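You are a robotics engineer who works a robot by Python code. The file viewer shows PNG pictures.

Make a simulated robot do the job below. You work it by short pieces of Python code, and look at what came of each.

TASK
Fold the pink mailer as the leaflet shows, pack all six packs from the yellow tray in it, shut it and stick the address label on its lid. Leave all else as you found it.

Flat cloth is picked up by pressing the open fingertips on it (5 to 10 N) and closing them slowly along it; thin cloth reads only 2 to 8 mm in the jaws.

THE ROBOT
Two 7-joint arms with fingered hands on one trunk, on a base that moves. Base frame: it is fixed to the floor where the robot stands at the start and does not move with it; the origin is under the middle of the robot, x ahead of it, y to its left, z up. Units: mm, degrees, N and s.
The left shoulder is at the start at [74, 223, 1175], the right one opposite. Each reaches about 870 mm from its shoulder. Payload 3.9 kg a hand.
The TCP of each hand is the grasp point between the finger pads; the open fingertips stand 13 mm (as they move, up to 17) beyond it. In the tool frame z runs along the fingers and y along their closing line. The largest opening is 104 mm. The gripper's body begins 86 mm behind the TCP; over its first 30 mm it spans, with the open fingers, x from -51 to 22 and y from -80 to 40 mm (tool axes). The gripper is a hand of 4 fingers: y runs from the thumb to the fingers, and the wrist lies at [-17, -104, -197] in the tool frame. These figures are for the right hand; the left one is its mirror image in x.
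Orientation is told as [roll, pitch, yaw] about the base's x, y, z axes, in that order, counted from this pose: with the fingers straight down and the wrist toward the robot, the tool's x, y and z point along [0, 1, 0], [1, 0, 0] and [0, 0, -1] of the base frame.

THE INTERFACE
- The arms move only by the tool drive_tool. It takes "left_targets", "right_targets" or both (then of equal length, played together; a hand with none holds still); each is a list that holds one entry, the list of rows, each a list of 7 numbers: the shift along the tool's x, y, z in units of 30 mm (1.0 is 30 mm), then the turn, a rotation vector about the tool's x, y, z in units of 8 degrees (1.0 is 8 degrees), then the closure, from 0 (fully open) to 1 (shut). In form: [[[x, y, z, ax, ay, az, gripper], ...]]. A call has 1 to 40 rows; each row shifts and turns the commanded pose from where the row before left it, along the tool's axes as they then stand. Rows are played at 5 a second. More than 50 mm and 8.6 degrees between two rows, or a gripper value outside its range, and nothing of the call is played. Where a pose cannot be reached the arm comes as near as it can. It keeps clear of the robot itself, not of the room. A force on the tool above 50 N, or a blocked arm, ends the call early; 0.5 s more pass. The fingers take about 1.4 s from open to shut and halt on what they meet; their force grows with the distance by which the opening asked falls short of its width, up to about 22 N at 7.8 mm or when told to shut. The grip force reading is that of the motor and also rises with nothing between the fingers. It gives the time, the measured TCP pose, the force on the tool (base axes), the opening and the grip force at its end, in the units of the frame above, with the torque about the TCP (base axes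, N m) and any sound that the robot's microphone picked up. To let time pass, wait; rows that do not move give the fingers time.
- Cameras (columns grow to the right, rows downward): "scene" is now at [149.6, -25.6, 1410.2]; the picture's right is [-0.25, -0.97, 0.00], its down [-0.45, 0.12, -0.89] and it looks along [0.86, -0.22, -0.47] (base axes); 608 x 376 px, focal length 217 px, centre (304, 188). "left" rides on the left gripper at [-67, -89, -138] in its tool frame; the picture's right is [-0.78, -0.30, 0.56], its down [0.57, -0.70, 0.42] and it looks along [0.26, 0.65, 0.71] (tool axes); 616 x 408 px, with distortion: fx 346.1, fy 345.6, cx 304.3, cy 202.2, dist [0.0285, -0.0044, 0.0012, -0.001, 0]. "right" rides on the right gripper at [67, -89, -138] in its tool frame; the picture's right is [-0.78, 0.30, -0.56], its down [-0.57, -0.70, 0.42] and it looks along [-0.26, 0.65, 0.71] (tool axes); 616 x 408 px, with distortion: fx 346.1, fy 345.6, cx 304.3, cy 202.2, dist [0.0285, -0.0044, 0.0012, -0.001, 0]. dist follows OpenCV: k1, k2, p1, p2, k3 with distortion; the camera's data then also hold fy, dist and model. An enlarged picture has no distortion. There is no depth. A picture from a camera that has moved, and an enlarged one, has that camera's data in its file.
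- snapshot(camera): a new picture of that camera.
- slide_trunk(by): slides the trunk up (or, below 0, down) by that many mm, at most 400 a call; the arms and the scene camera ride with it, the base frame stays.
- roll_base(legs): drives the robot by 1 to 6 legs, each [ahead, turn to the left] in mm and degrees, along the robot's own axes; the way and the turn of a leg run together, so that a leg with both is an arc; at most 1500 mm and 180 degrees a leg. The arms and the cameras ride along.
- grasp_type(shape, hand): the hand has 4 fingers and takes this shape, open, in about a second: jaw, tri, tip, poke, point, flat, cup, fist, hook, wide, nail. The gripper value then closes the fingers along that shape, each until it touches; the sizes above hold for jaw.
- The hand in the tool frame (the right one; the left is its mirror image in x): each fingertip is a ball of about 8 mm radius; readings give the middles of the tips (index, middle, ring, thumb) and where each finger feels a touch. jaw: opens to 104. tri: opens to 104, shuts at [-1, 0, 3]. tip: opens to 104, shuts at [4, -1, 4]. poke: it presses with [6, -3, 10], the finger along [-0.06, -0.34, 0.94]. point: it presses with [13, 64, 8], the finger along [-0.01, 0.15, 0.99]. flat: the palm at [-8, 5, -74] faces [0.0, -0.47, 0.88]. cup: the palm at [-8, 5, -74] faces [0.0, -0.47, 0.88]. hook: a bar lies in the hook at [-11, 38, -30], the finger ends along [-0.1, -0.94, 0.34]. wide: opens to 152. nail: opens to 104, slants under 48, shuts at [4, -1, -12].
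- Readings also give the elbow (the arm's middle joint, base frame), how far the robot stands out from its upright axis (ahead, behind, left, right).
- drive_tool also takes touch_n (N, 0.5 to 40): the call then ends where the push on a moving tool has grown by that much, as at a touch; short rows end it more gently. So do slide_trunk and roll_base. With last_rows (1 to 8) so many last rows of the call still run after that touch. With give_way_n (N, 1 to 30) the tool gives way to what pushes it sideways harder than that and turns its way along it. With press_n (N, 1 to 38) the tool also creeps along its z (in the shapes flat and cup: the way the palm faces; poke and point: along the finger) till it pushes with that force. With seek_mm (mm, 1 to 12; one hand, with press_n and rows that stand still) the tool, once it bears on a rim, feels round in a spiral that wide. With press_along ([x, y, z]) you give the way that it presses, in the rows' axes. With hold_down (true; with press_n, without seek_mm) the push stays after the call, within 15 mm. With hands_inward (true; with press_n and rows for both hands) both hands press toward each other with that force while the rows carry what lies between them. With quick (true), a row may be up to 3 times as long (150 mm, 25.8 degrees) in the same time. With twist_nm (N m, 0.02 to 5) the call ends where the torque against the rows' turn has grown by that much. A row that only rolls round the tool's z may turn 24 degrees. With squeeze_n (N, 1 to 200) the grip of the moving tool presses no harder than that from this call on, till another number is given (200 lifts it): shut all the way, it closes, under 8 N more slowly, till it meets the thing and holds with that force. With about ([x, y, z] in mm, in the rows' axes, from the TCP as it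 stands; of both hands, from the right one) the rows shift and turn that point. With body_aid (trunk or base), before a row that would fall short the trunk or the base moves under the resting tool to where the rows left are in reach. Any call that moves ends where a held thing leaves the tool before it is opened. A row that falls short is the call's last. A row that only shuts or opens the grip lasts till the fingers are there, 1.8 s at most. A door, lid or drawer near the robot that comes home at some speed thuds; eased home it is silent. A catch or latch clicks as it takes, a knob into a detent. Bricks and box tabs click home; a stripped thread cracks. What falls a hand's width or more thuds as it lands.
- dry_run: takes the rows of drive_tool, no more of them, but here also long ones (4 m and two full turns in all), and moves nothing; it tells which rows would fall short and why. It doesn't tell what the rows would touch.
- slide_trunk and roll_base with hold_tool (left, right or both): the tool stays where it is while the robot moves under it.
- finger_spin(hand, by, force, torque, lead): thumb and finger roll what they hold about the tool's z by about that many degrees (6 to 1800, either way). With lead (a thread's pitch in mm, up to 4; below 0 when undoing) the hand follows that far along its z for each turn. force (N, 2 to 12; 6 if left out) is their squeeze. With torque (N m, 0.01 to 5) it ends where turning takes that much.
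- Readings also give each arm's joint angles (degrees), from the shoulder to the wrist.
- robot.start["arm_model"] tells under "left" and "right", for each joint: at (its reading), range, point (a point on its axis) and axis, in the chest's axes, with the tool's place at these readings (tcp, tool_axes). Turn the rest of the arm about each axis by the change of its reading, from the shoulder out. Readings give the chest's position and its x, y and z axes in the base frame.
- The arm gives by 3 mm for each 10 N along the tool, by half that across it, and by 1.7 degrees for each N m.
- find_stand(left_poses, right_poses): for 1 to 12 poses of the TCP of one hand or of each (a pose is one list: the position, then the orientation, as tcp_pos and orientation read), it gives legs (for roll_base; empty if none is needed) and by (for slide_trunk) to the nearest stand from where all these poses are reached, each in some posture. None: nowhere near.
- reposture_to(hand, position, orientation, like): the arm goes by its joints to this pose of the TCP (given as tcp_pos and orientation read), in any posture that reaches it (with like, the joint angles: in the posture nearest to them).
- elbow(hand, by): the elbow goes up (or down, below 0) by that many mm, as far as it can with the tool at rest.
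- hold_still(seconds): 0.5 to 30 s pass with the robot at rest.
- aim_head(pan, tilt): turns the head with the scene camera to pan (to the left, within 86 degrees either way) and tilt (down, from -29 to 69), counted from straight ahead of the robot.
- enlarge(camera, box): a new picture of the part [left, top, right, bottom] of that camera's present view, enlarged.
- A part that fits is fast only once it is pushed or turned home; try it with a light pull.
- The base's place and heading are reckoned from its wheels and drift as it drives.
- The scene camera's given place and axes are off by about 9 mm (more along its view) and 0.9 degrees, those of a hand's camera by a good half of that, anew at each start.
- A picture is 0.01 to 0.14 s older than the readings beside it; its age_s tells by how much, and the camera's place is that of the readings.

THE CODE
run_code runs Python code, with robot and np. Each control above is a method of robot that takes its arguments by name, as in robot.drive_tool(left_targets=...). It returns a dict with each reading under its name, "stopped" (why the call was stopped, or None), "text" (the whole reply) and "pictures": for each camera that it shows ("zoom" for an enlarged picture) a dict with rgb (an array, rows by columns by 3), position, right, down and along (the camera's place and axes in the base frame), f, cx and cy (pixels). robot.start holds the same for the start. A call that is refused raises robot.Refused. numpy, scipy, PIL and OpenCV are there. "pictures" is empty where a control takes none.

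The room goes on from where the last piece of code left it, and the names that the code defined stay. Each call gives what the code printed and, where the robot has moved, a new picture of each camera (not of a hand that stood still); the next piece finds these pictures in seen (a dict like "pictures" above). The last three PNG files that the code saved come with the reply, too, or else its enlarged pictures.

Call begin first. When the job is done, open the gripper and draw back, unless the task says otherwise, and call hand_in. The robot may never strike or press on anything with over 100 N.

Request:
begin()

```text
The code runs in /workdir/runs/start0.
time: 0.0
left_tcp_pos: [452.6, 233.5, 999.9]
left_orientation: [0.0, 0.0, 0.0]
left_ft_force: [0.0, -0.3, 0.1]
left_torque: [-0.01, 0.02, -0.03]
left_width: 103.7
left_finger_force: 0.1
left_shape: jaw
left_fingertips: [[-11.4, 59.2, 3.0], [10.5, 59.5, 4.5], [34.6, 59.5, 0.0], [-0.9, -60.3, 1.9]]
left_joint angles: [10.9, 19.4, -6.2, 143.7, 13.9, -114.1, 23.0]
left_elbow: [159.3, 314.4, 909.8]
right_tcp_pos: [484.5, -143.3, 1023.0]
right_orientation: [0.0, 0.0, 0.0]
right_ft_force: [-0.2, 0.5, -0.2]
right_torque: [-0.01, 0.0, 0.03]
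right_width: 103.7
right_finger_force: 0.1
right_shape: jaw
right_fingertips: [[11.7, 59.1, 3.0], [-11.4, 60.0, 4.3], [-35.0, 59.7, -0.8], [0.0, -59.9, 0.5]]
right_joint angles: [28.6, 38.7, -25.0, 139.5, 28.7, -111.0, 53.5]
right_elbow: [236.4, -377.9, 988.8]
trunk travel left (down, up): [-628.0, 312.0]
robot x, y, heading: [-0.4, 1.4, -0.1]
stands out: [562.0, 242.0, 377.0, 457.0]
chest position: [0.8, 0.8, 1175.3]
chest axes: [[1.0, 0.0, -0.0001], [0.0, 1.0, 0.0], [0.0001, 0.0, 1.0]]
head pan, tilt: [-14.4, 27.7]
at 0 s; pictures: scene, right, left
```

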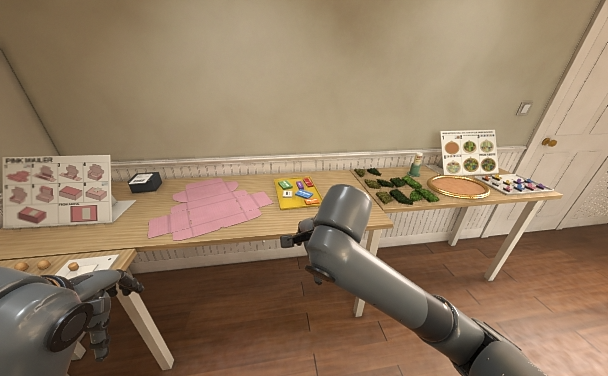

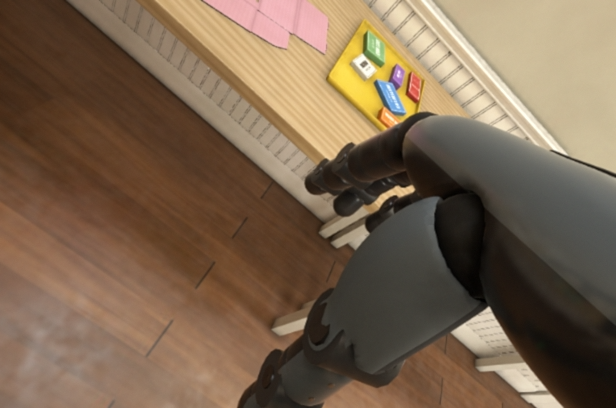

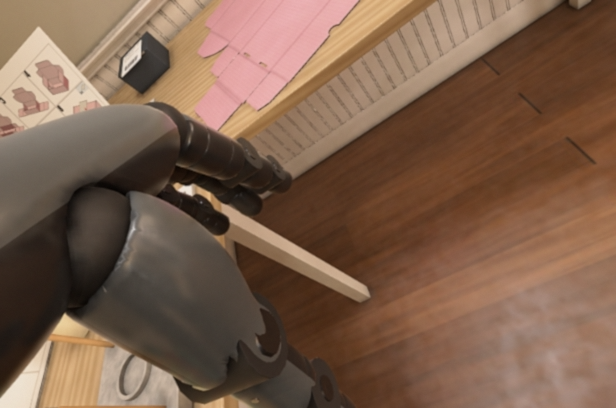

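```python
print(robot.start.keys())
print(robot.start['arm_model'])
r=robot.enlarge(camera='scene', box=[0,145,125,235])
from PIL import Image
Image.fromarray(r['pictures']['zoom']['rgb']).save('a.png')
print({k:v for k,v in r['pictures']['zoom'].items() if k!='rgb'}, r['pictures']['zoom']['rgb'].shape)
r=robot.enlarge(camera='scene', box=[120,155,330,255])
Image.fromarray(r['pictures']['zoom']['rgb']).save('b.png')
```

```text
dict_keys(['stopped', 'text', 'time', 'left_tcp_pos', 'left_orientation', 'left_ft_force', 'left_torque', 'left_width', 'left_finger_force', 'left_shape', 'left_fingertips', 'left_joint angles', 'left_elbow', 'right_tcp_pos', 'right_orientation', 'right_ft_force', 'right_torque', 'right_width', 'right_finger_force', 'right_shape', 'right_fingertips', 'right_joint angles', 'right_elbow', 'trunk travel left (down, up)', 'robot x, y, heading', 'stands out', 'chest position', 'chest axes', 'head pan, tilt', 'pictures', 'arm_model'])
{'left': {'at': [10.94, 19.38, -6.16, 143.73, 13.92, -114.13, 22.97], 'range': [[-66.0, 170.0], [-23.0, 147.0], [-147.0, 147.0], [2.0, 144.0], [-164.0, 164.0], [-115.0, 115.0], [-172.0, 172.0]], 'point': [[69.8, 153.5, 0.1], [73.7, 222.9, 0.4], [90.2, 251.3, -79.9], [157.7, 312.7, -263.0], [230.9, 275.8, -185.1], [348.5, 250.0, 22.3], [381.6, 250.0, -21.6]], 'axis': [[0.0, -0.9553, -0.2955], [0.9818, -0.0561, 0.1814], [-0.1897, -0.3265, 0.926], [-0.098, -0.9321, -0.3487], [-0.4249, 0.3561, -0.8323], [-0.3117, -0.9207, -0.2348], [-0.6019, 0.0001, 0.7985]], 'slides': [False, False, False, False, False, False, False], 'tcp': [453.0, 233.1, -174.3], 'tool_axes': [[0.0001, 1.0, -0.0001], [1.0, -0.0001, 0.0002], [0.0002, -0.0001, -1.0]]}, 'right': {'at': [28.57, 38.69, -24.99, 139.48, 28.68, -111.01, 53.54], 'range': [[-66.0, 170.0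], [-23.0, 147.0], [-147.0, 147.0], [2.0, 144.0], [-164.0, 164.0], [-115.0, 115.0], [-172.0, 172.0]], 'point': [[69.8, -153.5, 0.1], [79.7, -222.3, 2.5], [118.3, -273.6, -55.8], [234.2, -379.6, -186.9], [287.3, -298.7, -128.5], [379.5, -161.2, 45.1], [412.6, -161.2, 1.1]], 'axis': [[0.0, -0.9553, 0.2955], [-0.8782, -0.1413, -0.4569], [0.445, -0.5917, -0.6723], [0.2121, -0.6597, 0.721], [0.2271, 0.7509, 0.6202], [0.6423, -0.5941, 0.4842], [0.602, 0.0, -0.7985]], 'slides': [False, False, False, False, False, False, False], 'tcp': [484.0, -144.4, -151.5], 'tool_axes': [[-0.0001, 1.0, 0.0], [1.0, 0.0001, 0.0002], [0.0002, 0.0, -1.0]]}}
{'position': array([ 149.6,  -25.6, 1410.2]), 'right': array([-0.2489, -0.9685,  0.    ]), 'down': array([-0.4504,  0.1157, -0.8853]), 'along': array([ 0.8574, -0.2203, -0.465 ]), 'f': 905.3, 'cx': 1270.0, 'cy': 179.6, 'age_s': 0.053} (376, 608, 3)
at 0 s; pictures: a.png, b.png
```

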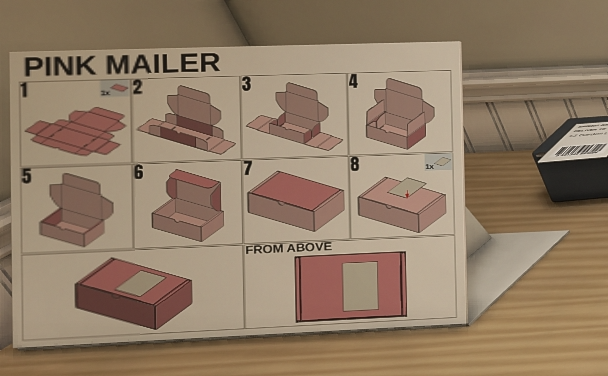

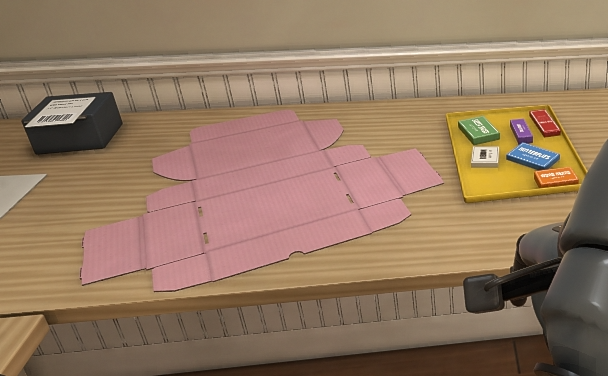

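```python
import cv2
def zoom(cam, box, name, scale=1.5):
    r=robot.enlarge(camera=cam, box=box)
    p=r['pictures']['zoom']
    im=cv2.resize(p['rgb'],None,fx=scale,fy=scale,interpolation=cv2.INTER_CUBIC)
    Image.fromarray(im).save(name)
    return p
zoom('scene',[2,158,62,186],'a.png',2)
zoom('scene',[52,156,112,186],'b.png',2)
zoom('scene',[2,180,112,228],'c.png',2)
```

```text
at 0 s; pictures: a.png, b.png, c.png
```

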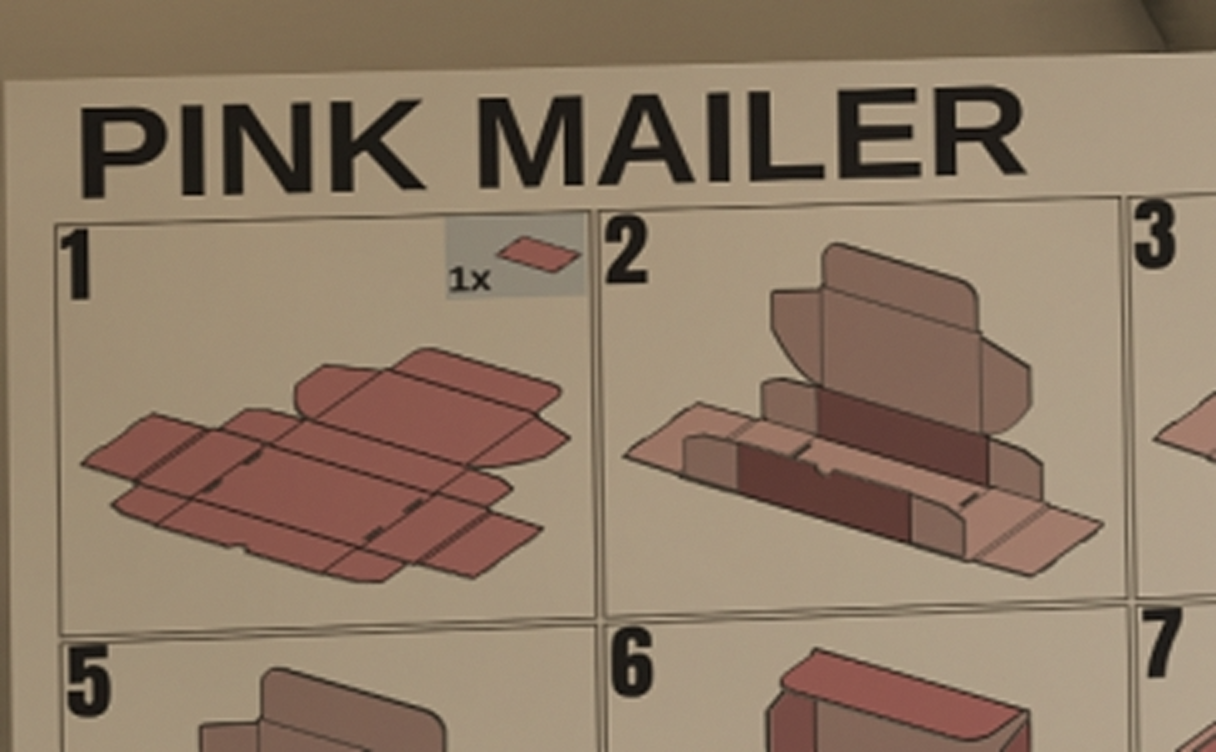

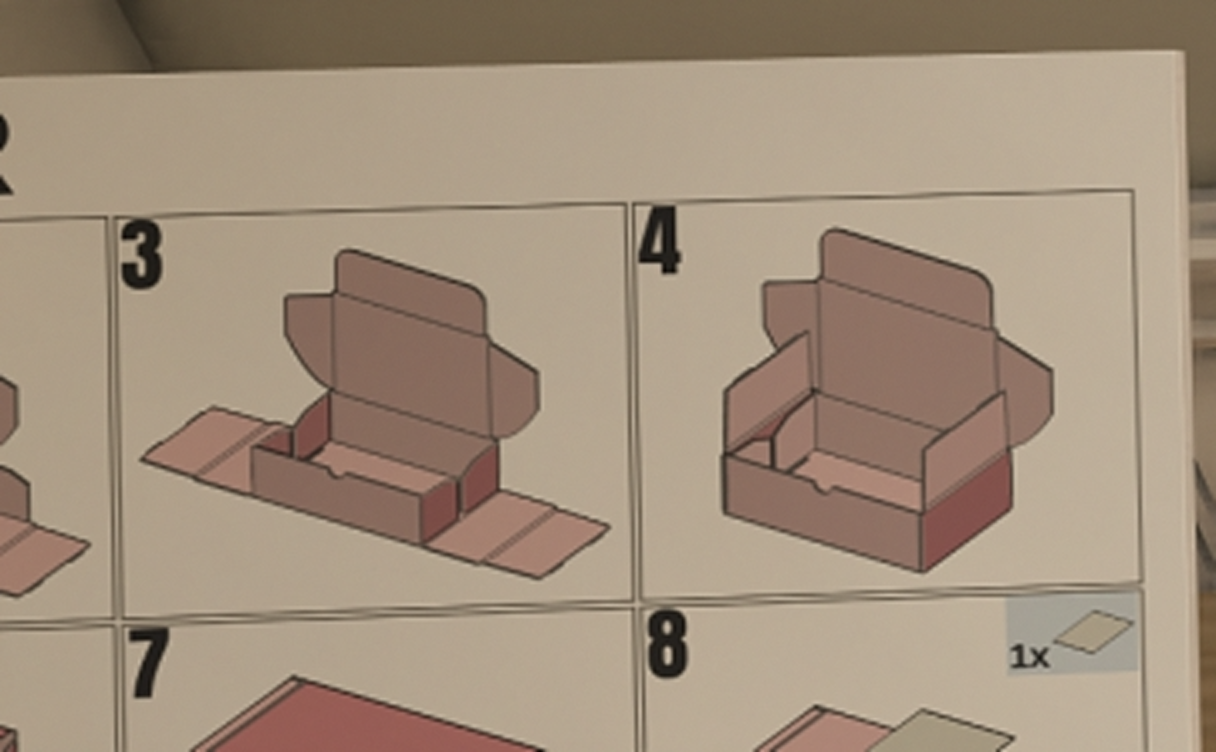

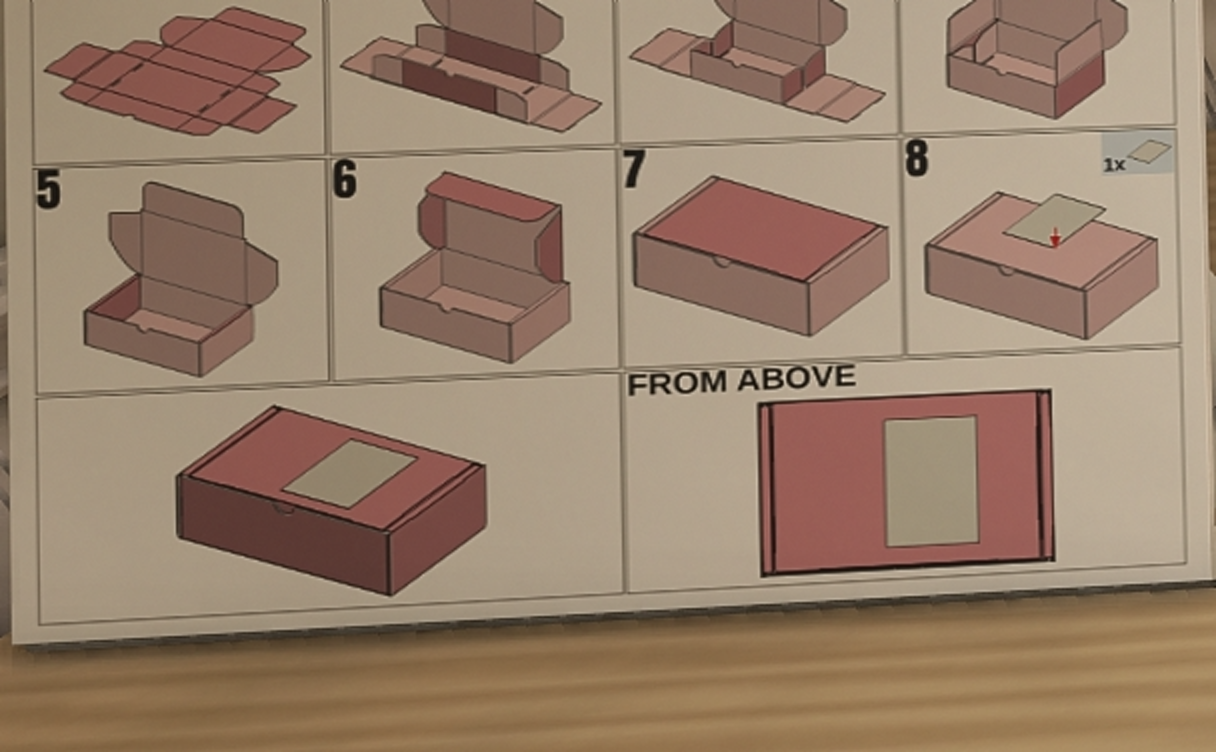

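```python
def save(p,name,scale=2):
    im=cv2.resize(p['rgb'],None,fx=scale,fy=scale,interpolation=cv2.INTER_CUBIC)
    Image.fromarray(im).save(name)
P={}
r=robot.aim_head(pan=10,tilt=35); print(r['text'])
P['s1']=robot.snapshot(camera='scene')['pictures']['scene']; save(P['s1'],'a.png')
r=robot.aim_head(pan=55,tilt=45)
P['s2']=robot.snapshot(camera='scene')['pictures']['scene']; save(P['s2'],'b.png')
r=robot.aim_head(pan=10,tilt=35)
```

```text
time: 1.3
left_tcp_pos: [452.6, 233.4, 999.9]
left_orientation: [0.0, 0.0, 0.0]
left_ft_force: [0.0, -0.3, -0.4]
left_torque: [0.0, -0.03, 0.0]
left_width: 103.7
left_finger_force: 0.1
left_shape: jaw
left_fingertips: [[-11.4, 59.2, 3.0], [10.5, 59.5, 4.5], [34.6, 59.5, 0.0], [-0.9, -60.3, 1.9]]
left_joint angles: [10.9, 19.4, -6.2, 143.7, 13.9, -114.1, 23.0]
left_elbow: [159.3, 314.4, 909.8]
right_tcp_pos: [484.5, -143.3, 1023.0]
right_orientation: [0.0, 0.0, 0.0]
right_ft_force: [0.7, -0.2, -0.7]
right_torque: [0.01, 0.03, -0.02]
right_width: 103.7
right_finger_force: 0.1
right_shape: jaw
right_fingertips: [[11.7, 59.1, 3.0], [-11.4, 60.0, 4.3], [-35.0, 59.7, -0.8], [0.0, -59.9, 0.5]]
right_joint angles: [28.6, 38.7, -25.0, 139.5, 28.7, -111.0, 53.5]
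right_elbow: [236.4, -377.9, 988.8]
trunk travel left (down, up): [-628.0, 312.0]
robot x, y, heading: [-0.4, 1.4, -0.1]
stands out: [562.0, 242.0, 377.0, 457.0]
chest position: [0.8, 0.8, 1175.3]
chest axes: [[1.0, 0.0, -0.0001], [0.0, 1.0, 0.0], [0.0001, 0.0, 1.0]]
head pan, tilt: [9.9, 35.0]
at 4 s; pictures: scene, a.png, b.png
```

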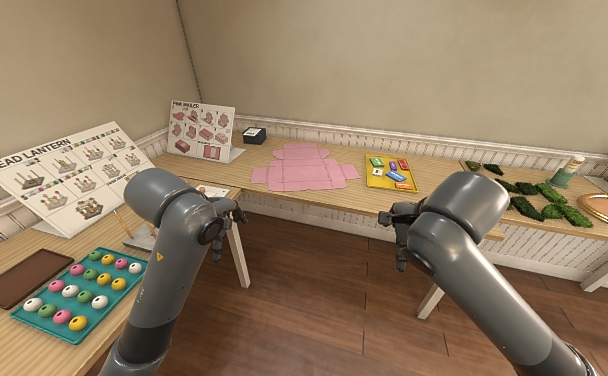

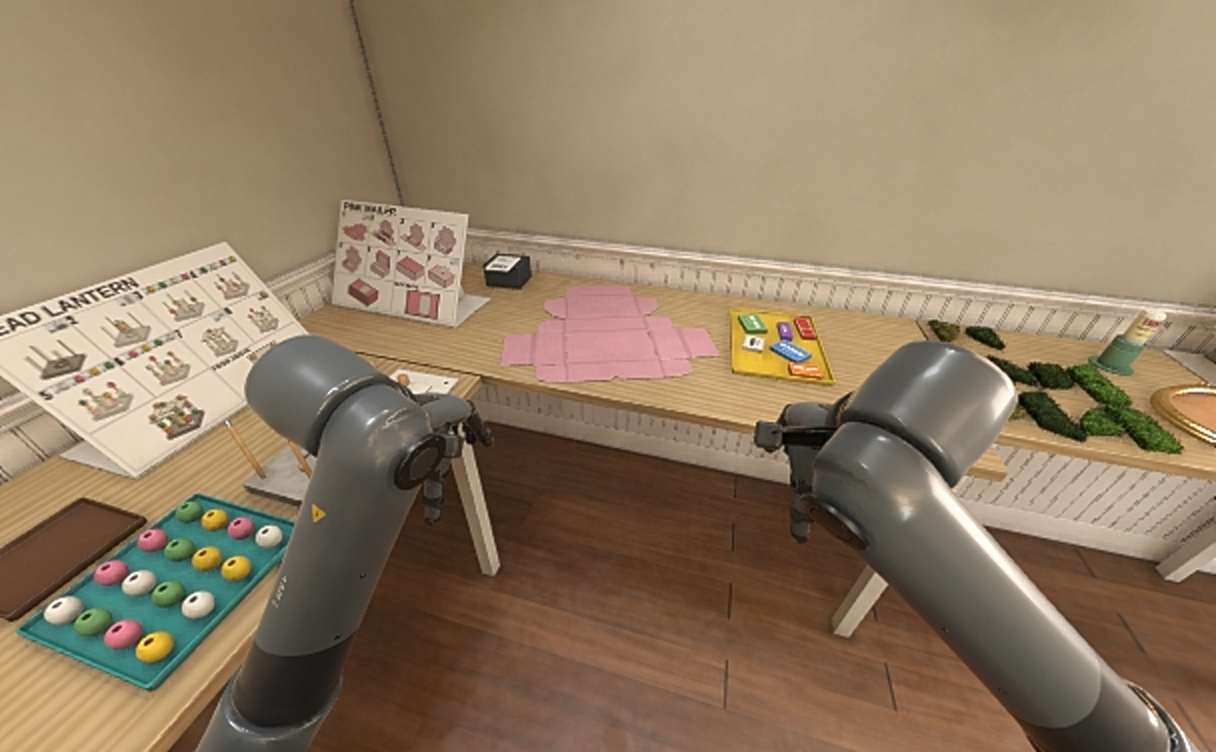

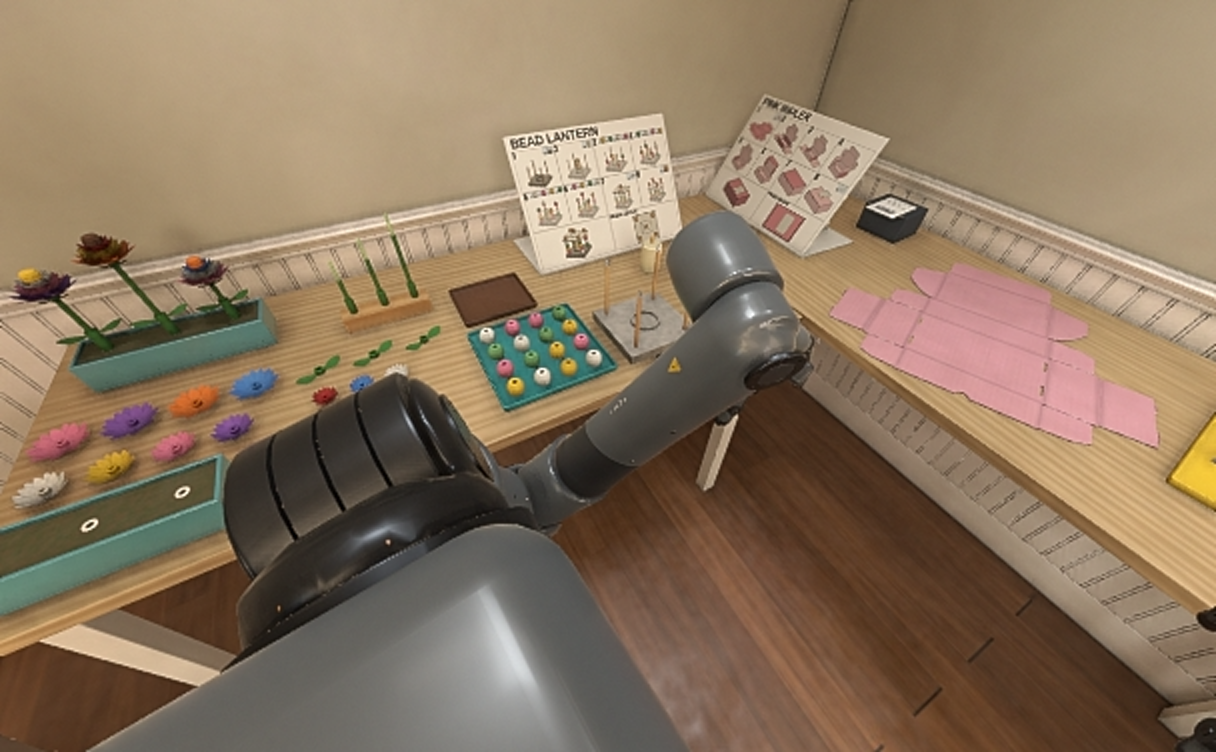

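```python
from scipy.spatial.transform import Rotation as Rot
np.set_printoptions(precision=1,suppress=True,linewidth=160)
def ray(p,u,v):
    if 'dist' in p and p['dist'] is not None:
        K=np.array([[p['f'],0,p['cx']],[0,p.get('fy',p['f']),p['cy']],[0,0,1.]])
        x,y=cv2.undistortPoints(np.array([[[u,v]]],float),K,np.array(p['dist'],float))[0,0]
    else:
        x=(u-p['cx'])/p['f']; y=(v-p['cy'])/p['f']
    d=x*np.array(p['right'])+y*np.array(p['down'])+np.array(p['along'])
    return np.array(p['position'],float), d/np.linalg.norm(d)
def onz(p,u,v,z):
    o,d=ray(p,u,v); return o+d*(z-o[2])/d[2]
def proj(p,X):
    X=np.atleast_2d(np.array(X,float))-np.array(p['position'])
    c=np.stack([X@np.array(p['right']),X@np.array(p['down']),X@np.array(p['along'])],1)
    if 'dist' in p and p['dist'] is not None:
        K=np.array([[p['f'],0,p['cx']],[0,p.get('fy',p['f']),p['cy']],[0,0,1.]])
        return cv2.projectPoints(c,np.zeros(3),np.zeros(3),K,np.array(p['dist'],float))[0][:,0]
    return np.stack([c[:,0]/c[:,2]*p['f']+p['cx'],c[:,1]/c[:,2]*p['f']+p['cy']],1)
def tri(obs):
    A=np.zeros((3,3));b=np.zeros(3);rs=[]
    for p,u,v in obs:
        o,d=ray(p,u,v); M=np.eye(3)-np.outer(d,d); A+=M;b+=M@o; rs.append((o,M))
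    X=np.linalg.solve(A,b)
    return X,[round(float(np.linalg.norm(M@(X-o))),1) for o,M in rs]
S=robot.start['pictures']
print({k:v for k,v in S['left'].items() if k!='rgb'})
s,l,rr=S['scene'],S['left'],S['right']
print('tray near-left',tri([(s,280.5,209),(rr,327,79)]))
print('tray far-left',tri([(s,274,179),(rr,364,19)]))
print('side R near',tri([(s,273,203),(rr,325,54)]))
print('side L near',tri([(s,148,238),(l,218,130)]))
print('ear L near',tri([(s,173,240),(l,258,110)]))
for z in [720,750,780]:
    print(z,[onz(s,*uv,z) for uv in [(148,238),(273,203),(173,240),(186,185),(223,179),(136,251),(390,225)]])
```

```text
{'position': array([ 364.1,  166. , 1137.1]), 'right': array([-0.3, -0.8, -0.6]), 'down': array([-0.7,  0.6, -0.4]), 'along': array([ 0.6,  0.3, -0.7]), 'f': 346.1, 'cx': 304.3, 'cy': 202.2, 'fy': 345.6, 'dist': array([ 0., -0.,  0., -0.,  0.]), 'model': 'radial', 'age_s': 0.045}
tray near-left (array([1474.4, -200.5,  541.4]), [10.9, 10.9])
tray far-left (array([1738. , -192.4,  663.6]), [8.0, 8.0])
side R near (array([1492.3, -147.8,  591.5]), [7.4, 7.4])
side L near (array([990.1, 419.1, 796.4]), [13.9, 13.9])
ear L near (array([943.8, 315.4, 799.9]), [12.7, 12.7])
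720 [array([1111.4,  493.8,  720. ]), array([1279.9, -122.3,  720. ]), array([1066.3,  374.7,  720. ]), array([1672.8,  440.1,  720. ]), array([1711.6,  195.1,  720. ]), array([1028.1,  513.4,  720. ]), array([ 913.2, -680.8,  720. ])]
750 [array([1069.6,  471.2,  750. ]), array([1230.7, -118.1,  750. ]), array([1026.5,  357.3,  750. ]), array([1606.6,  419.9,  750. ]), array([1643.7,  185.5,  750. ]), array([989.9, 490. , 750. ]), array([ 880. , -652.3,  750. ])]
780 [array([1027.8,  448.6,  780. ]), array([1181.6, -113.9,  780. ]), array([986.6, 339.9, 780. ]), array([1540.4,  399.6,  780. ]), array([1575.8,  175.9,  780. ]), array([951.7, 466.6, 780. ]), array([ 846.9, -623.8,  780. ])]
at 4 s; pictures: none, as the robot has not moved
```

```python
def brief(r,hands=('left','right')):
    for h in hands:
        print(h[0].upper(),np.array(r[h+'_tcp_pos']),np.array(r[h+'_orientation']),'F',np.array(r[h+'_ft_force']),'w',r[h+'_width'],'ff',r[h+'_finger_force'],'elb',np.array(r[h+'_elbow']))
    if r.get('stopped'): print('STOPPED',r['stopped'])
    for ln in r['text'].split('\n'):
        if any(w in ln.lower() for w in ['sound','touch','heard','click','short']): print('  >',ln)
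P['z1']=zoom('scene',[235,128,425,205],'a.png',2)
r=robot.slide_trunk(by=250); brief(r)
r=robot.aim_head(pan=10,tilt=42)
P['s3']=robot.snapshot(camera='scene')['pictures']['scene']
P['z2']=zoom('scene',[235,128,425,225],'b.png',2)
```

```text
L [ 454.5  233.5 1249.3] [0. 0. 0.] F [0.2 0.5 0.3] w 103.7 ff 0.0 elb [ 160.6  312.1 1161.6]
R [ 486.  -145.4 1272.7] [0. 0. 0.] F [-0.8  0.8 -0.8] w 103.7 ff 0.0 elb [ 236.8 -378.3 1236.8]
at 9 s; pictures: scene, right, left, a.png, b.png
```

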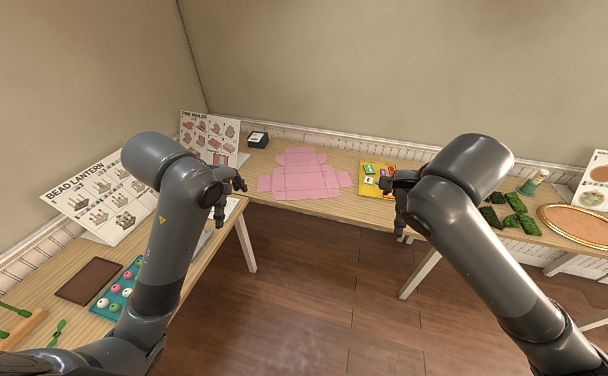

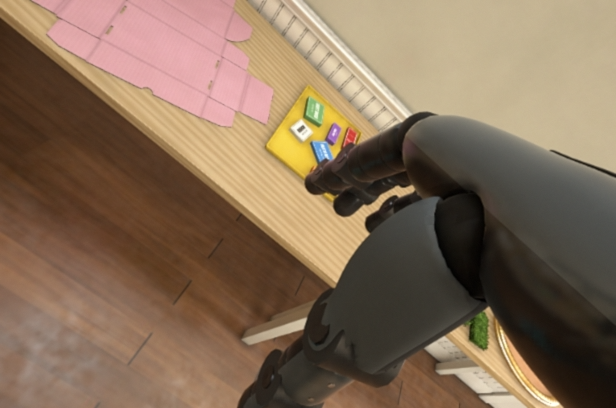

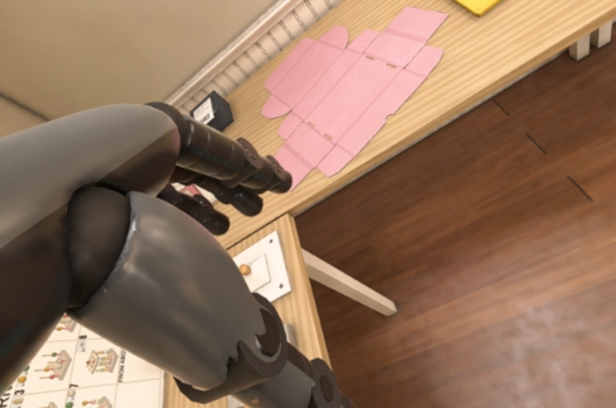

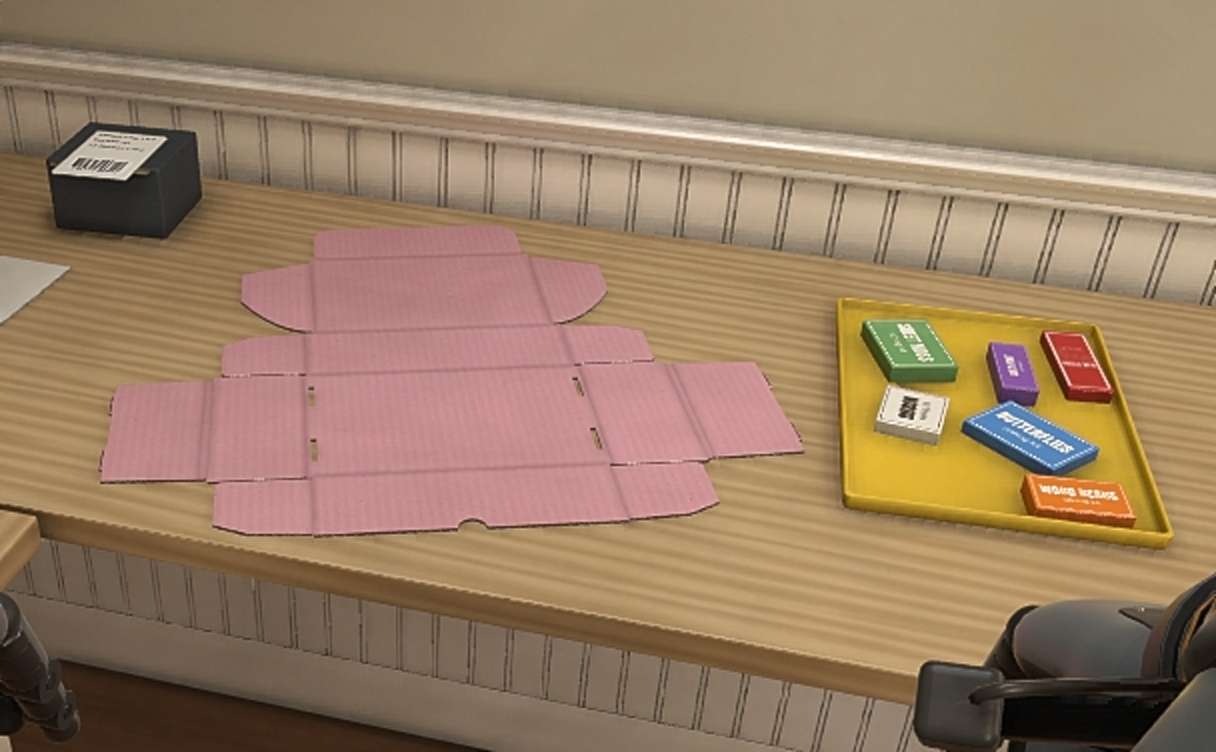

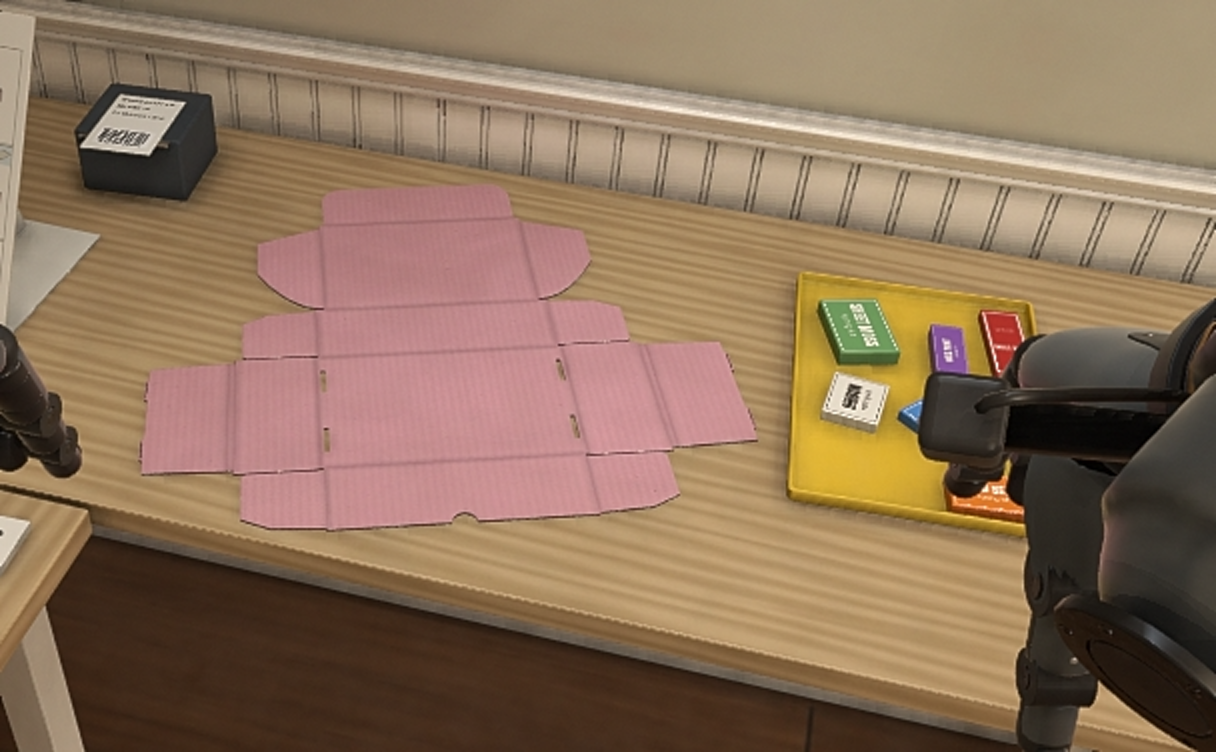

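```python
def h(u,v,s=2): return ((u+0.5)/s-0.5,(v+0.5)/s-0.5)
pairs={'sideL near':((100,483),(141,473)),'sideR near':((803,452),(758,441)),'sideR far':((756,362),(720,342)),'sideL far':((118,386),(149,369)),
'earFL':((213,525),(241,520)),'earFR':((718,502),(680,494)),'notch':((472,519),(464,514)),'tray nl':((843,500),(788,492)),'tray fl':((838,298),(798,272)),
'wingL':((242,276),(258,244)),'wingR':((598,265),(583,231)),'label nr':((127,180),(150,156)),'label nl':((51,173),(80,149)),'label fr':((167,137),(186,101)),'corner tbl':((39,516),(89,510))}
for k,(a,b) in pairs.items():
    print(k,*tri([(P['z1'],*h(*a)),(P['z2'],*h(*b))]))
print(tri([(seen['left'],447,14),(seen['right'],266,125),(P['z2'],*h(758,441))]))
print(tri([(seen['left'],329,176),(seen['right'],46,34),(P['z2'],*h(241,520))]))
```

```text
sideL near [976.4 432.7 804.9] [0.5, 0.5]
sideR near [1105.9 -100.3  811.7] [0.9, 0.9]
sideR far [1241.7  -63.4  815.4] [1.9, 1.9]
sideL far [1110.5  469.6  811.4] [1.5, 1.5]
earFL [928.8 326.7 811.7] [1.0, 1.0]
earFR [1027.3  -35.4  809.3] [1.1, 1.1]
notch [966.  142.2 814.2] [1.7, 1.7]
tray nl [1043.9 -126.9  811. ] [1.5, 1.5]
tray fl [1358.5 -137.3  826.6] [2.0, 2.0]
wingL [1326.2  423.8  817.2] [0.4, 0.4]
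wingR [1409.8   87.3  818. ] [1.1, 1.1]
label nr [1350.5  539.4  896.8] [0.8, 0.8]
label nl [1344.1  613.1  901.3] [0.6, 0.6]
label fr [1473.4  541.3  895.7] [0.3, 0.3]
corner tbl [920.3 458.1 809.3] [1.1, 1.1]
(array([1052.9, -107.6,  843.8]), [1.7, 15.8, 17.0])
(array([896.4, 303.3, 825.6]), [7.9, 13.1, 20.2])
at 9 s; pictures: none, as the robot has not moved
```

```python
z=815
print([onz(P['z2'],*h(*uv),z) for uv in [(95,512),(1000,710),(30,98),(1200,283)]])
print([onz(P['s3'],*uv,z) for uv in [(249,198),(200,266),(130,376)]])
r=robot.roll_base(legs=[[0,14],[480,0],[0,-14]]); brief(r); print(r['robot x, y, heading'],r['stands out'])
r=robot.aim_head(pan=3,tilt=58)
```

```text
[array([913. , 450.1, 815. ]), array([ 831.9, -275.5,  815. ]), array([1593. ,  790.3,  815. ]), array([1428.1, -541.6,  815. ])]
[array([909.9, 453.2, 815. ]), array([503.1, 506.8, 815. ]), array([156.1, 526.9, 815. ])]
L [ 919.8  338.  1251.1] [ 0.   0.  -0.9] F [-0.2 -0.4 -1.2] w 103.7 ff 0.1 elb [ 625.9  422.6 1159.7]
R [ 945.5  -39.7 1273.8] [ 0.   0.  -0.9] F [0.2 0.6 0.2] w 103.7 ff 0.2 elb [ 694.7 -269.2 1237.2]
[462.0, 116.4, -0.8] [561.0, 244.0, 376.0, 456.0]
at 15 s; pictures: scene, right, left
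```

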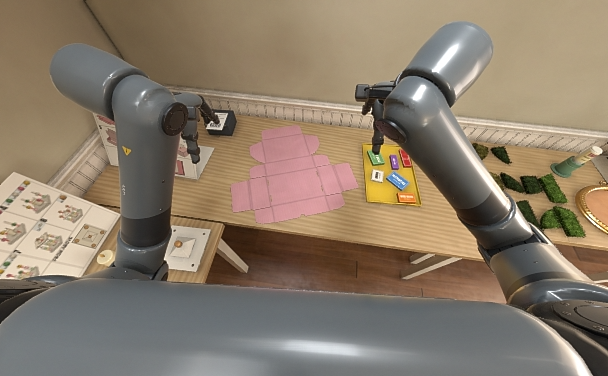

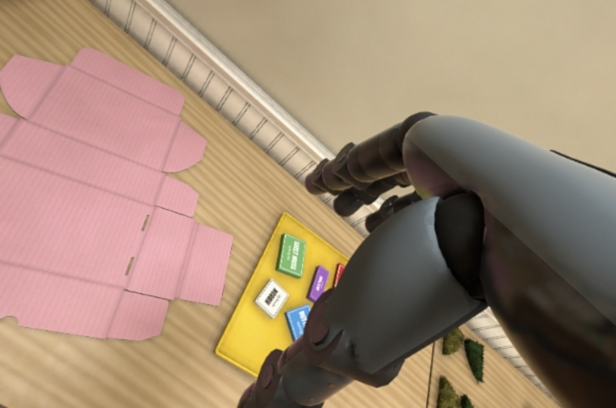

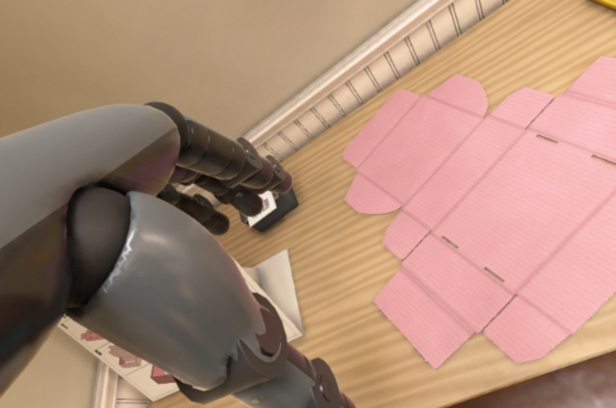

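```python
P['L1']=seen['left'];P['R1']=seen['right'];P['S4']=seen['scene']
P['z3']=zoom('scene',[205,118,385,230],'a.png',2)
P['z4']=zoom('left',[340,170,616,380],'b.png',2)
P['z5']=zoom('right',[0,150,260,350],'c.png',2)
```

```text
at 15 s; pictures: a.png, b.png, c.png
```

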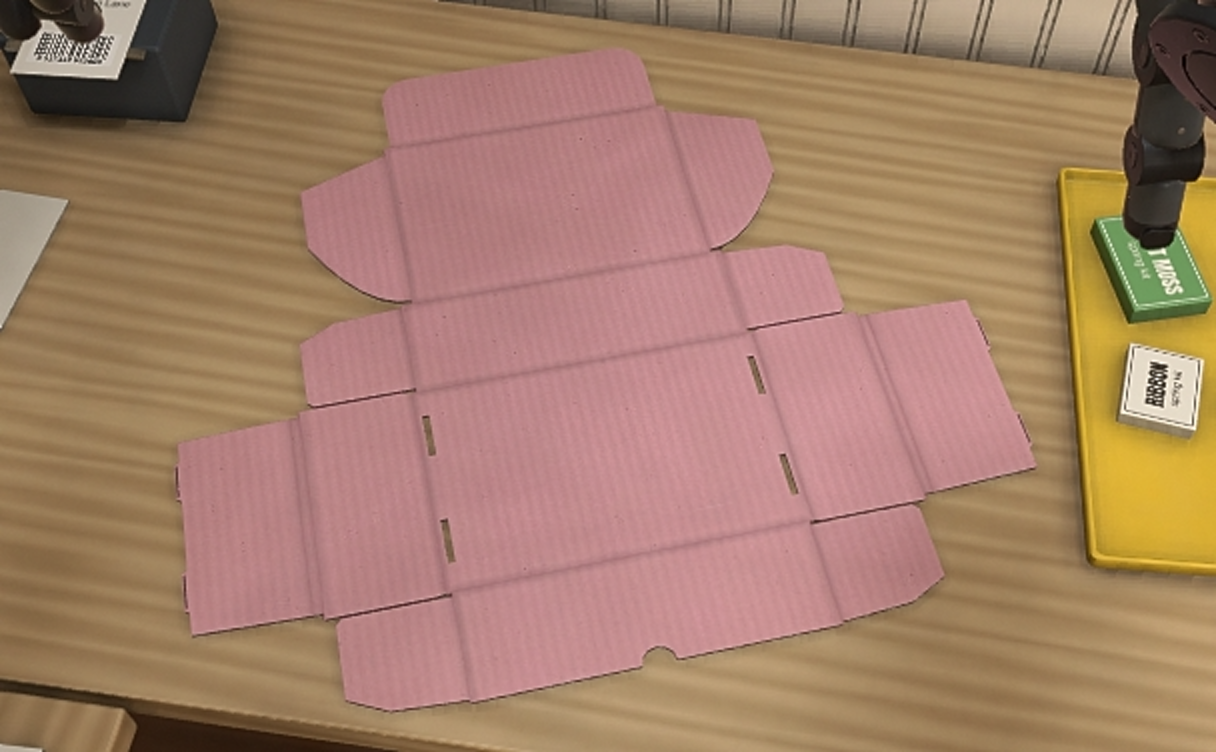

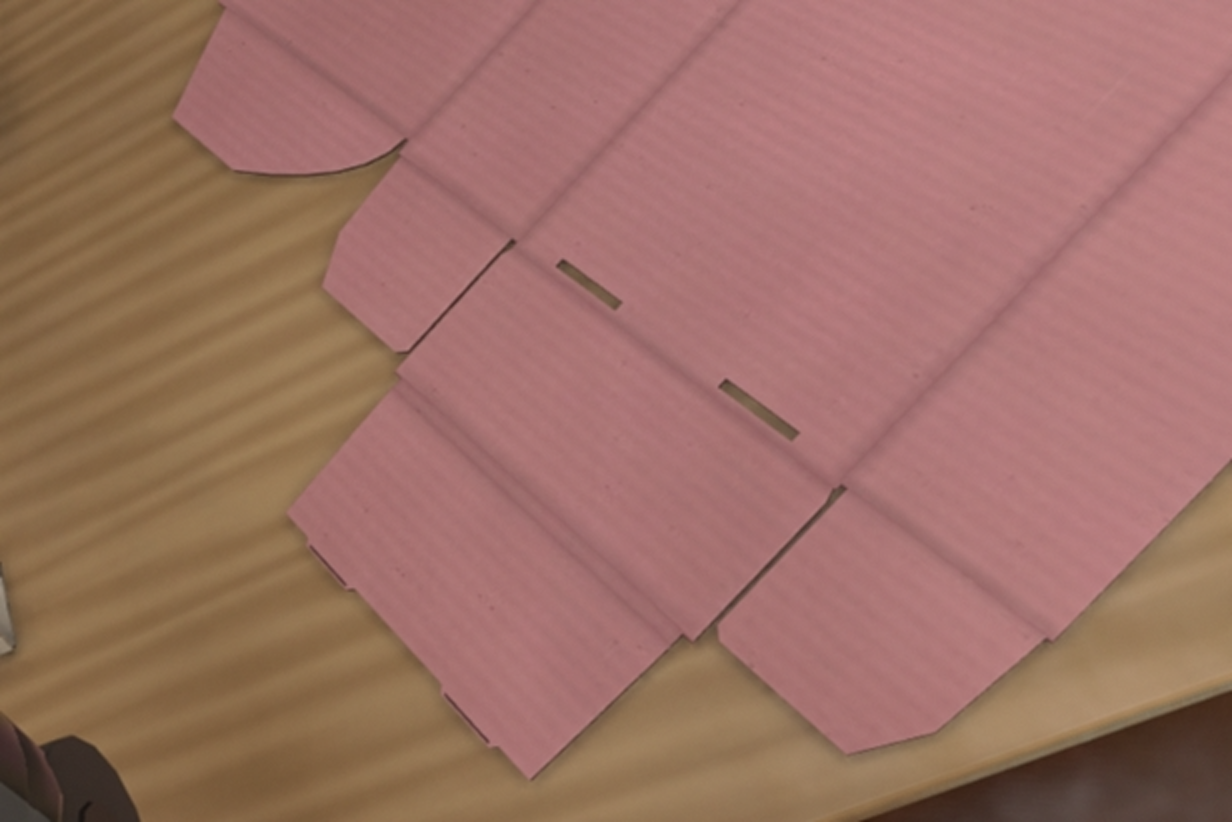

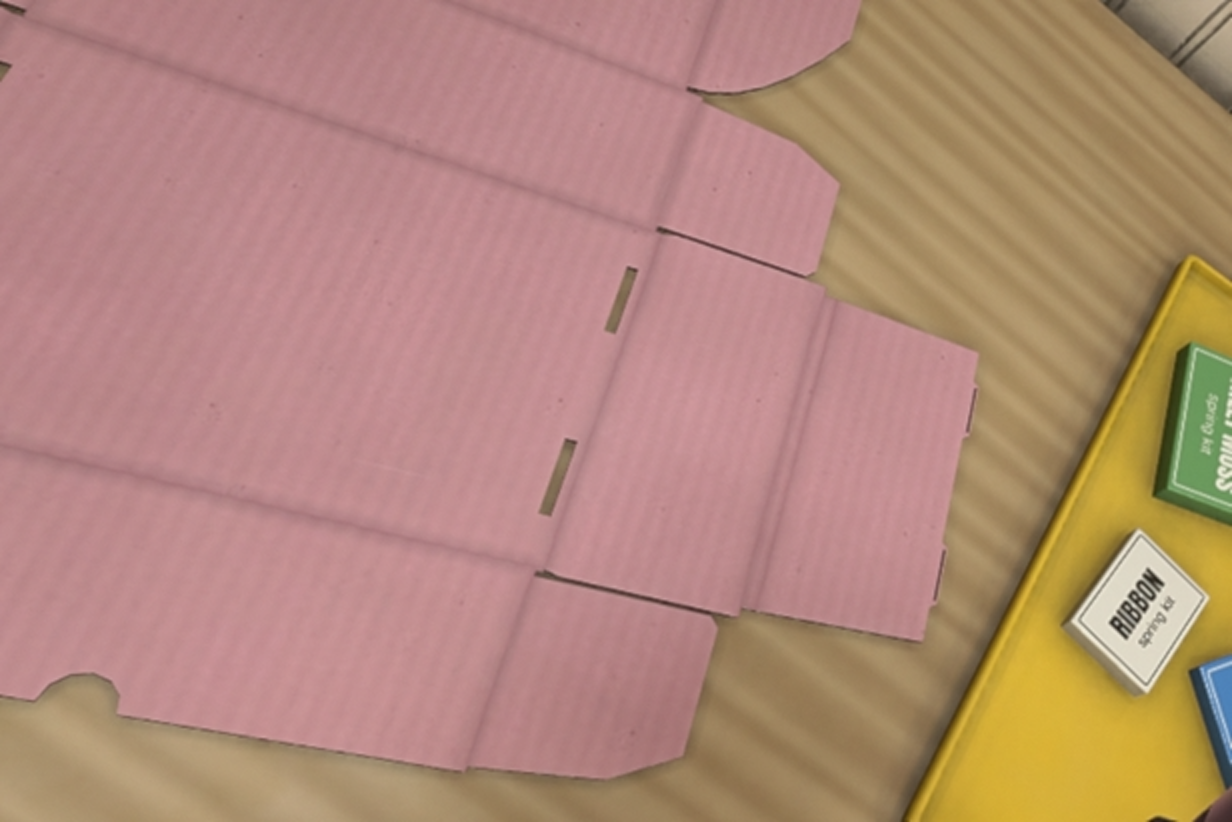

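```python
np.set_printoptions(precision=1,suppress=True,linewidth=160)
O={'slotLf':{'z3':(429,435),'z4':(589,284)},'slotLn':{'z3':(448,541),'z4':(759,409)},
'slotRf':{'z3':(756,374),'z5':(621,300)},'slotRn':{'z3':(789,474),'z5':(558,477)},
'sLn':{'z3':(192,635),'z4':(531,778)},'sLf':{'z3':(178,443),'z4':(288,513)},
'sRn':{'z3':(1036,467),'z5':(923,640)},'sRf':{'z3':(966,299),'z5':(978,352)},
'bLn':{'z3':(451,594),'z4':(843,487)},'bLf':{'z3':(415,390),'z4':(514,241),},
'bRn':{'z3':(812,521),'z5':(537,573)},'bRf':{'z3':(748,328),'z5':(657,229)},
'fL':{'z3':(473,702),'z4':(1055,641)},'fR':{'z3':(842,625),'z5':(465,771)},
'kL':{'z3':(411,302),'z4':(406,140)},'kR':{'z3':(711,249),'z5':(688,89)},
'oLn':{'z3':(325,620),'z4':(694,641)},'oRn':{'z3':(924,500),'z5':(739,615)},
'eFL':{'z3':(346,700),'z4':(846,754)},'eFR':{'z3':(944,576),'z5':(685,754)},
}
for k,o in O.items():
    print(k,*tri([(P[n],*h(*uv)) for n,uv in o.items()]))
```

```text
slotLf [1042.1  269.5  915.5] [1.1, 1.1]
slotLn [979.8 251.7 905.5] [0.0, 0.0]
slotRf [1116.8   67.3  872.8] [14.4, 14.4]
slotRn [1045.5   47.4  873.9] [13.7, 13.7]
sLn [916.7 376.9 910.2] [3.0, 3.0]
sLf [1017.6  399.2  939.9] [1.7, 1.7]
sRn [1043.6  -91.1  902.4] [11.3, 11.3]
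sRf [1145.3  -54.3  924.7] [11.5, 11.5]
bLn [948.7 246.7 902.5] [0.1, 0.1]
bLf [1069.7  280.9  919.5] [1.7, 1.7]
bRn [1012.3   34.4  877.9] [13.6, 13.6]
bRf [1149.6   72.7  875.4] [14.6, 14.6]
fL [889.8 228.8 894.8] [0.5, 0.5]
fR [951.2  17.5 869.7] [13.6, 13.6]
kL [1128.7  290.6  924.8] [2.8, 2.8]
kR [1223.4   98.2  861.3] [14.9, 14.9]
oLn [929.9 310.8 905.4] [1.4, 1.4]
oRn [1028.4  -30.4  883. ] [13.0, 13.0]
eFL [887.1 293.8 899.2] [1.6, 1.6]
eFR [980.7 -39.1 880.3] [12.6, 12.6]
at 15 s; pictures: none, as the robot has not moved
```

```python
from scipy.optimize import least_squares
R0=np.array([[0,1,0],[1,0,0],[0,0,-1.]]).T
def ori2R(o): return Rot.from_euler('xyz',o,degrees=True).as_matrix()@R0
def R2ori(R): return Rot.from_matrix(R@R0.T).as_euler('xyz',degrees=True)
def rot(ax,deg):
    ax=np.array(ax,float); return Rot.from_rotvec(ax/np.linalg.norm(ax)*np.radians(deg)).as_matrix()
AM=robot.start['arm_model']
def fk(hand,q,pts=False):
    m=AM[hand];R=np.eye(3);t=np.zeros(3);J=[]
    for i in range(7):
        p=np.array(m['point'][i]);J.append(R@p+t)
        Ri=rot(m['axis'][i],q[i]-m['at'][i]); t=t+R@(p-Ri@p); R=R@Ri
    pos=R@np.array(m['tcp'])+t; Rt=R@np.array(m['tool_axes']).T
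    return (pos,Rt,J) if pts else (pos,Rt)
ST={'r':None}
def upd(r): ST['r']=r; return r
def now(): return upd(robot.hold_still(seconds=0.5))
def pose(hand,r=None):
    r=r or ST['r']; return np.array(r[hand+'_tcp_pos']),ori2R(r[hand+'_orientation'])
r=now()
C=np.array(r['chest position']);CA=np.array(r['chest axes']).T
for hd in ['left','right']:
    p,R=fk(hd,r[hd+'_joint angles']); print(C+CA@p,R2ori(CA@R),r[hd+'_tcp_pos'])
for sh in ['nail','tip','poke','point','flat','hook','fist','cup','tri','wide','jaw']:
    r=robot.grasp_type(shape=sh,hand='right'); print(sh,r['right_fingertips'],r['right_width'])
print(r['text'])
```

```text
[ 920.2  338.1 1251.1] [-0. -0. -1.] [920.3, 338.5, 1250.8]
[ 945.   -39.3 1274.2] [ 0.  -0.  -0.9] [945.6, -39.3, 1273.8]
nail [[11.8, 57.6, 3.3], [-11.1, -2.6, -40.8], [-29.2, -7.1, -50.1], [0.0, -59.9, 0.5]] 98.2
tip [[11.8, 57.6, 3.3], [-10.6, -3.7, -46.3], [-30.5, -6.7, -53.4], [0.0, -59.9, 0.5]] 98.2
poke [[5.9, -6.9, 0.3], [-11.8, -3.3, -43.5], [-30.4, -6.8, -48.9], [17.7, 3.1, -34.6]] 0.0
point [[13.3, 66.4, -1.9], [-10.8, -8.1, -52.3], [-30.4, -10.1, -58.0], [20.2, 31.7, -27.0]] 0.0
flat [[16.5, 94.1, -22.6], [-10.3, 100.6, -13.5], [-37.5, 92.3, -17.7], [41.9, 55.1, -44.6]] 96.1
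hook [[10.0, 34.7, -15.4], [-11.2, 41.0, -7.7], [-32.6, 35.3, -13.7], [48.6, 49.3, -41.6]] 40.0
fist [[8.0, -6.0, -52.0], [-10.0, -8.1, -49.9], [-29.9, -11.5, -56.7], [24.9, 20.9, -20.0]] 0.0
cup [[16.9, 95.4, -23.3], [-10.7, 105.9, -18.5], [-37.3, 95.0, -20.9], [54.2, 38.1, -32.5]] 53.6
tri [[13.2, 61.6, 1.8], [-10.9, 63.6, 4.5], [-30.2, -6.9, -47.4], [5.2, -55.2, 2.8]] 97.0
wide [[15.3, 82.4, -13.9], [-11.6, 80.8, -10.5], [-36.6, 76.3, -11.9], [0.1, -83.1, -12.4]] 149.7
jaw [[12.8, 60.8, 2.4], [-11.2, 60.6, 4.0], [-34.7, 65.1, -2.0], [0.8, -61.9, 0.3]] 97.4
time: 27.9
left_tcp_pos: [920.2, 337.9, 1250.1]
left_orientation: [0.0, 0.0, -0.9]
left_ft_force: [-0.4, -0.6, -0.3]
left_torque: [0.03, 0.0, 0.01]
left_width: 103.7
left_finger_force: 0.1
left_shape: jaw
left_fingertips: [[-11.4, 59.2, 3.0], [10.5, 59.5, 4.5], [34.6, 59.5, 0.0], [-0.9, -60.3, 1.9]]
left_joint angles: [11.5, 19.4, -6.0, 143.8, 14.2, -114.7, 23.1]
left_elbow: [625.9, 422.6, 1159.7]
right_tcp_pos: [945.6, -39.2, 1273.8]
right_orientation: [0.0, 0.0, -0.9]
right_ft_force: [0.3, -0.6, 0.3]
right_torque: [0.0, 0.0, 0.03]
right_width: 97.4
right_finger_force: 0.1
right_shape: jaw
right_fingertips: [[12.8, 60.8, 2.4], [-11.2, 60.6, 4.0], [-34.7, 65.1, -2.0], [0.8, -61.9, 0.3]]
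right_joint angles: [29.0, 38.5, -24.7, 139.5, 29.0, -111.5, 53.5]
right_elbow: [691.7, -271.1, 1235.4]
trunk travel left (down, up): [-875.0, 65.0]
robot x, y, heading: [462.0, 116.4, -0.8]
stands out: [562.0, 244.0, 377.0, 456.0]
chest position: [463.5, 112.9, 1422.5]
chest axes: [[0.9999, -0.0164, -0.0001], [0.0164, 0.9999, 0.0], [0.0001, 0.0, 1.0]]
head pan, tilt: [3.1, 57.9]
at 28 s; pictures: scene, right
```

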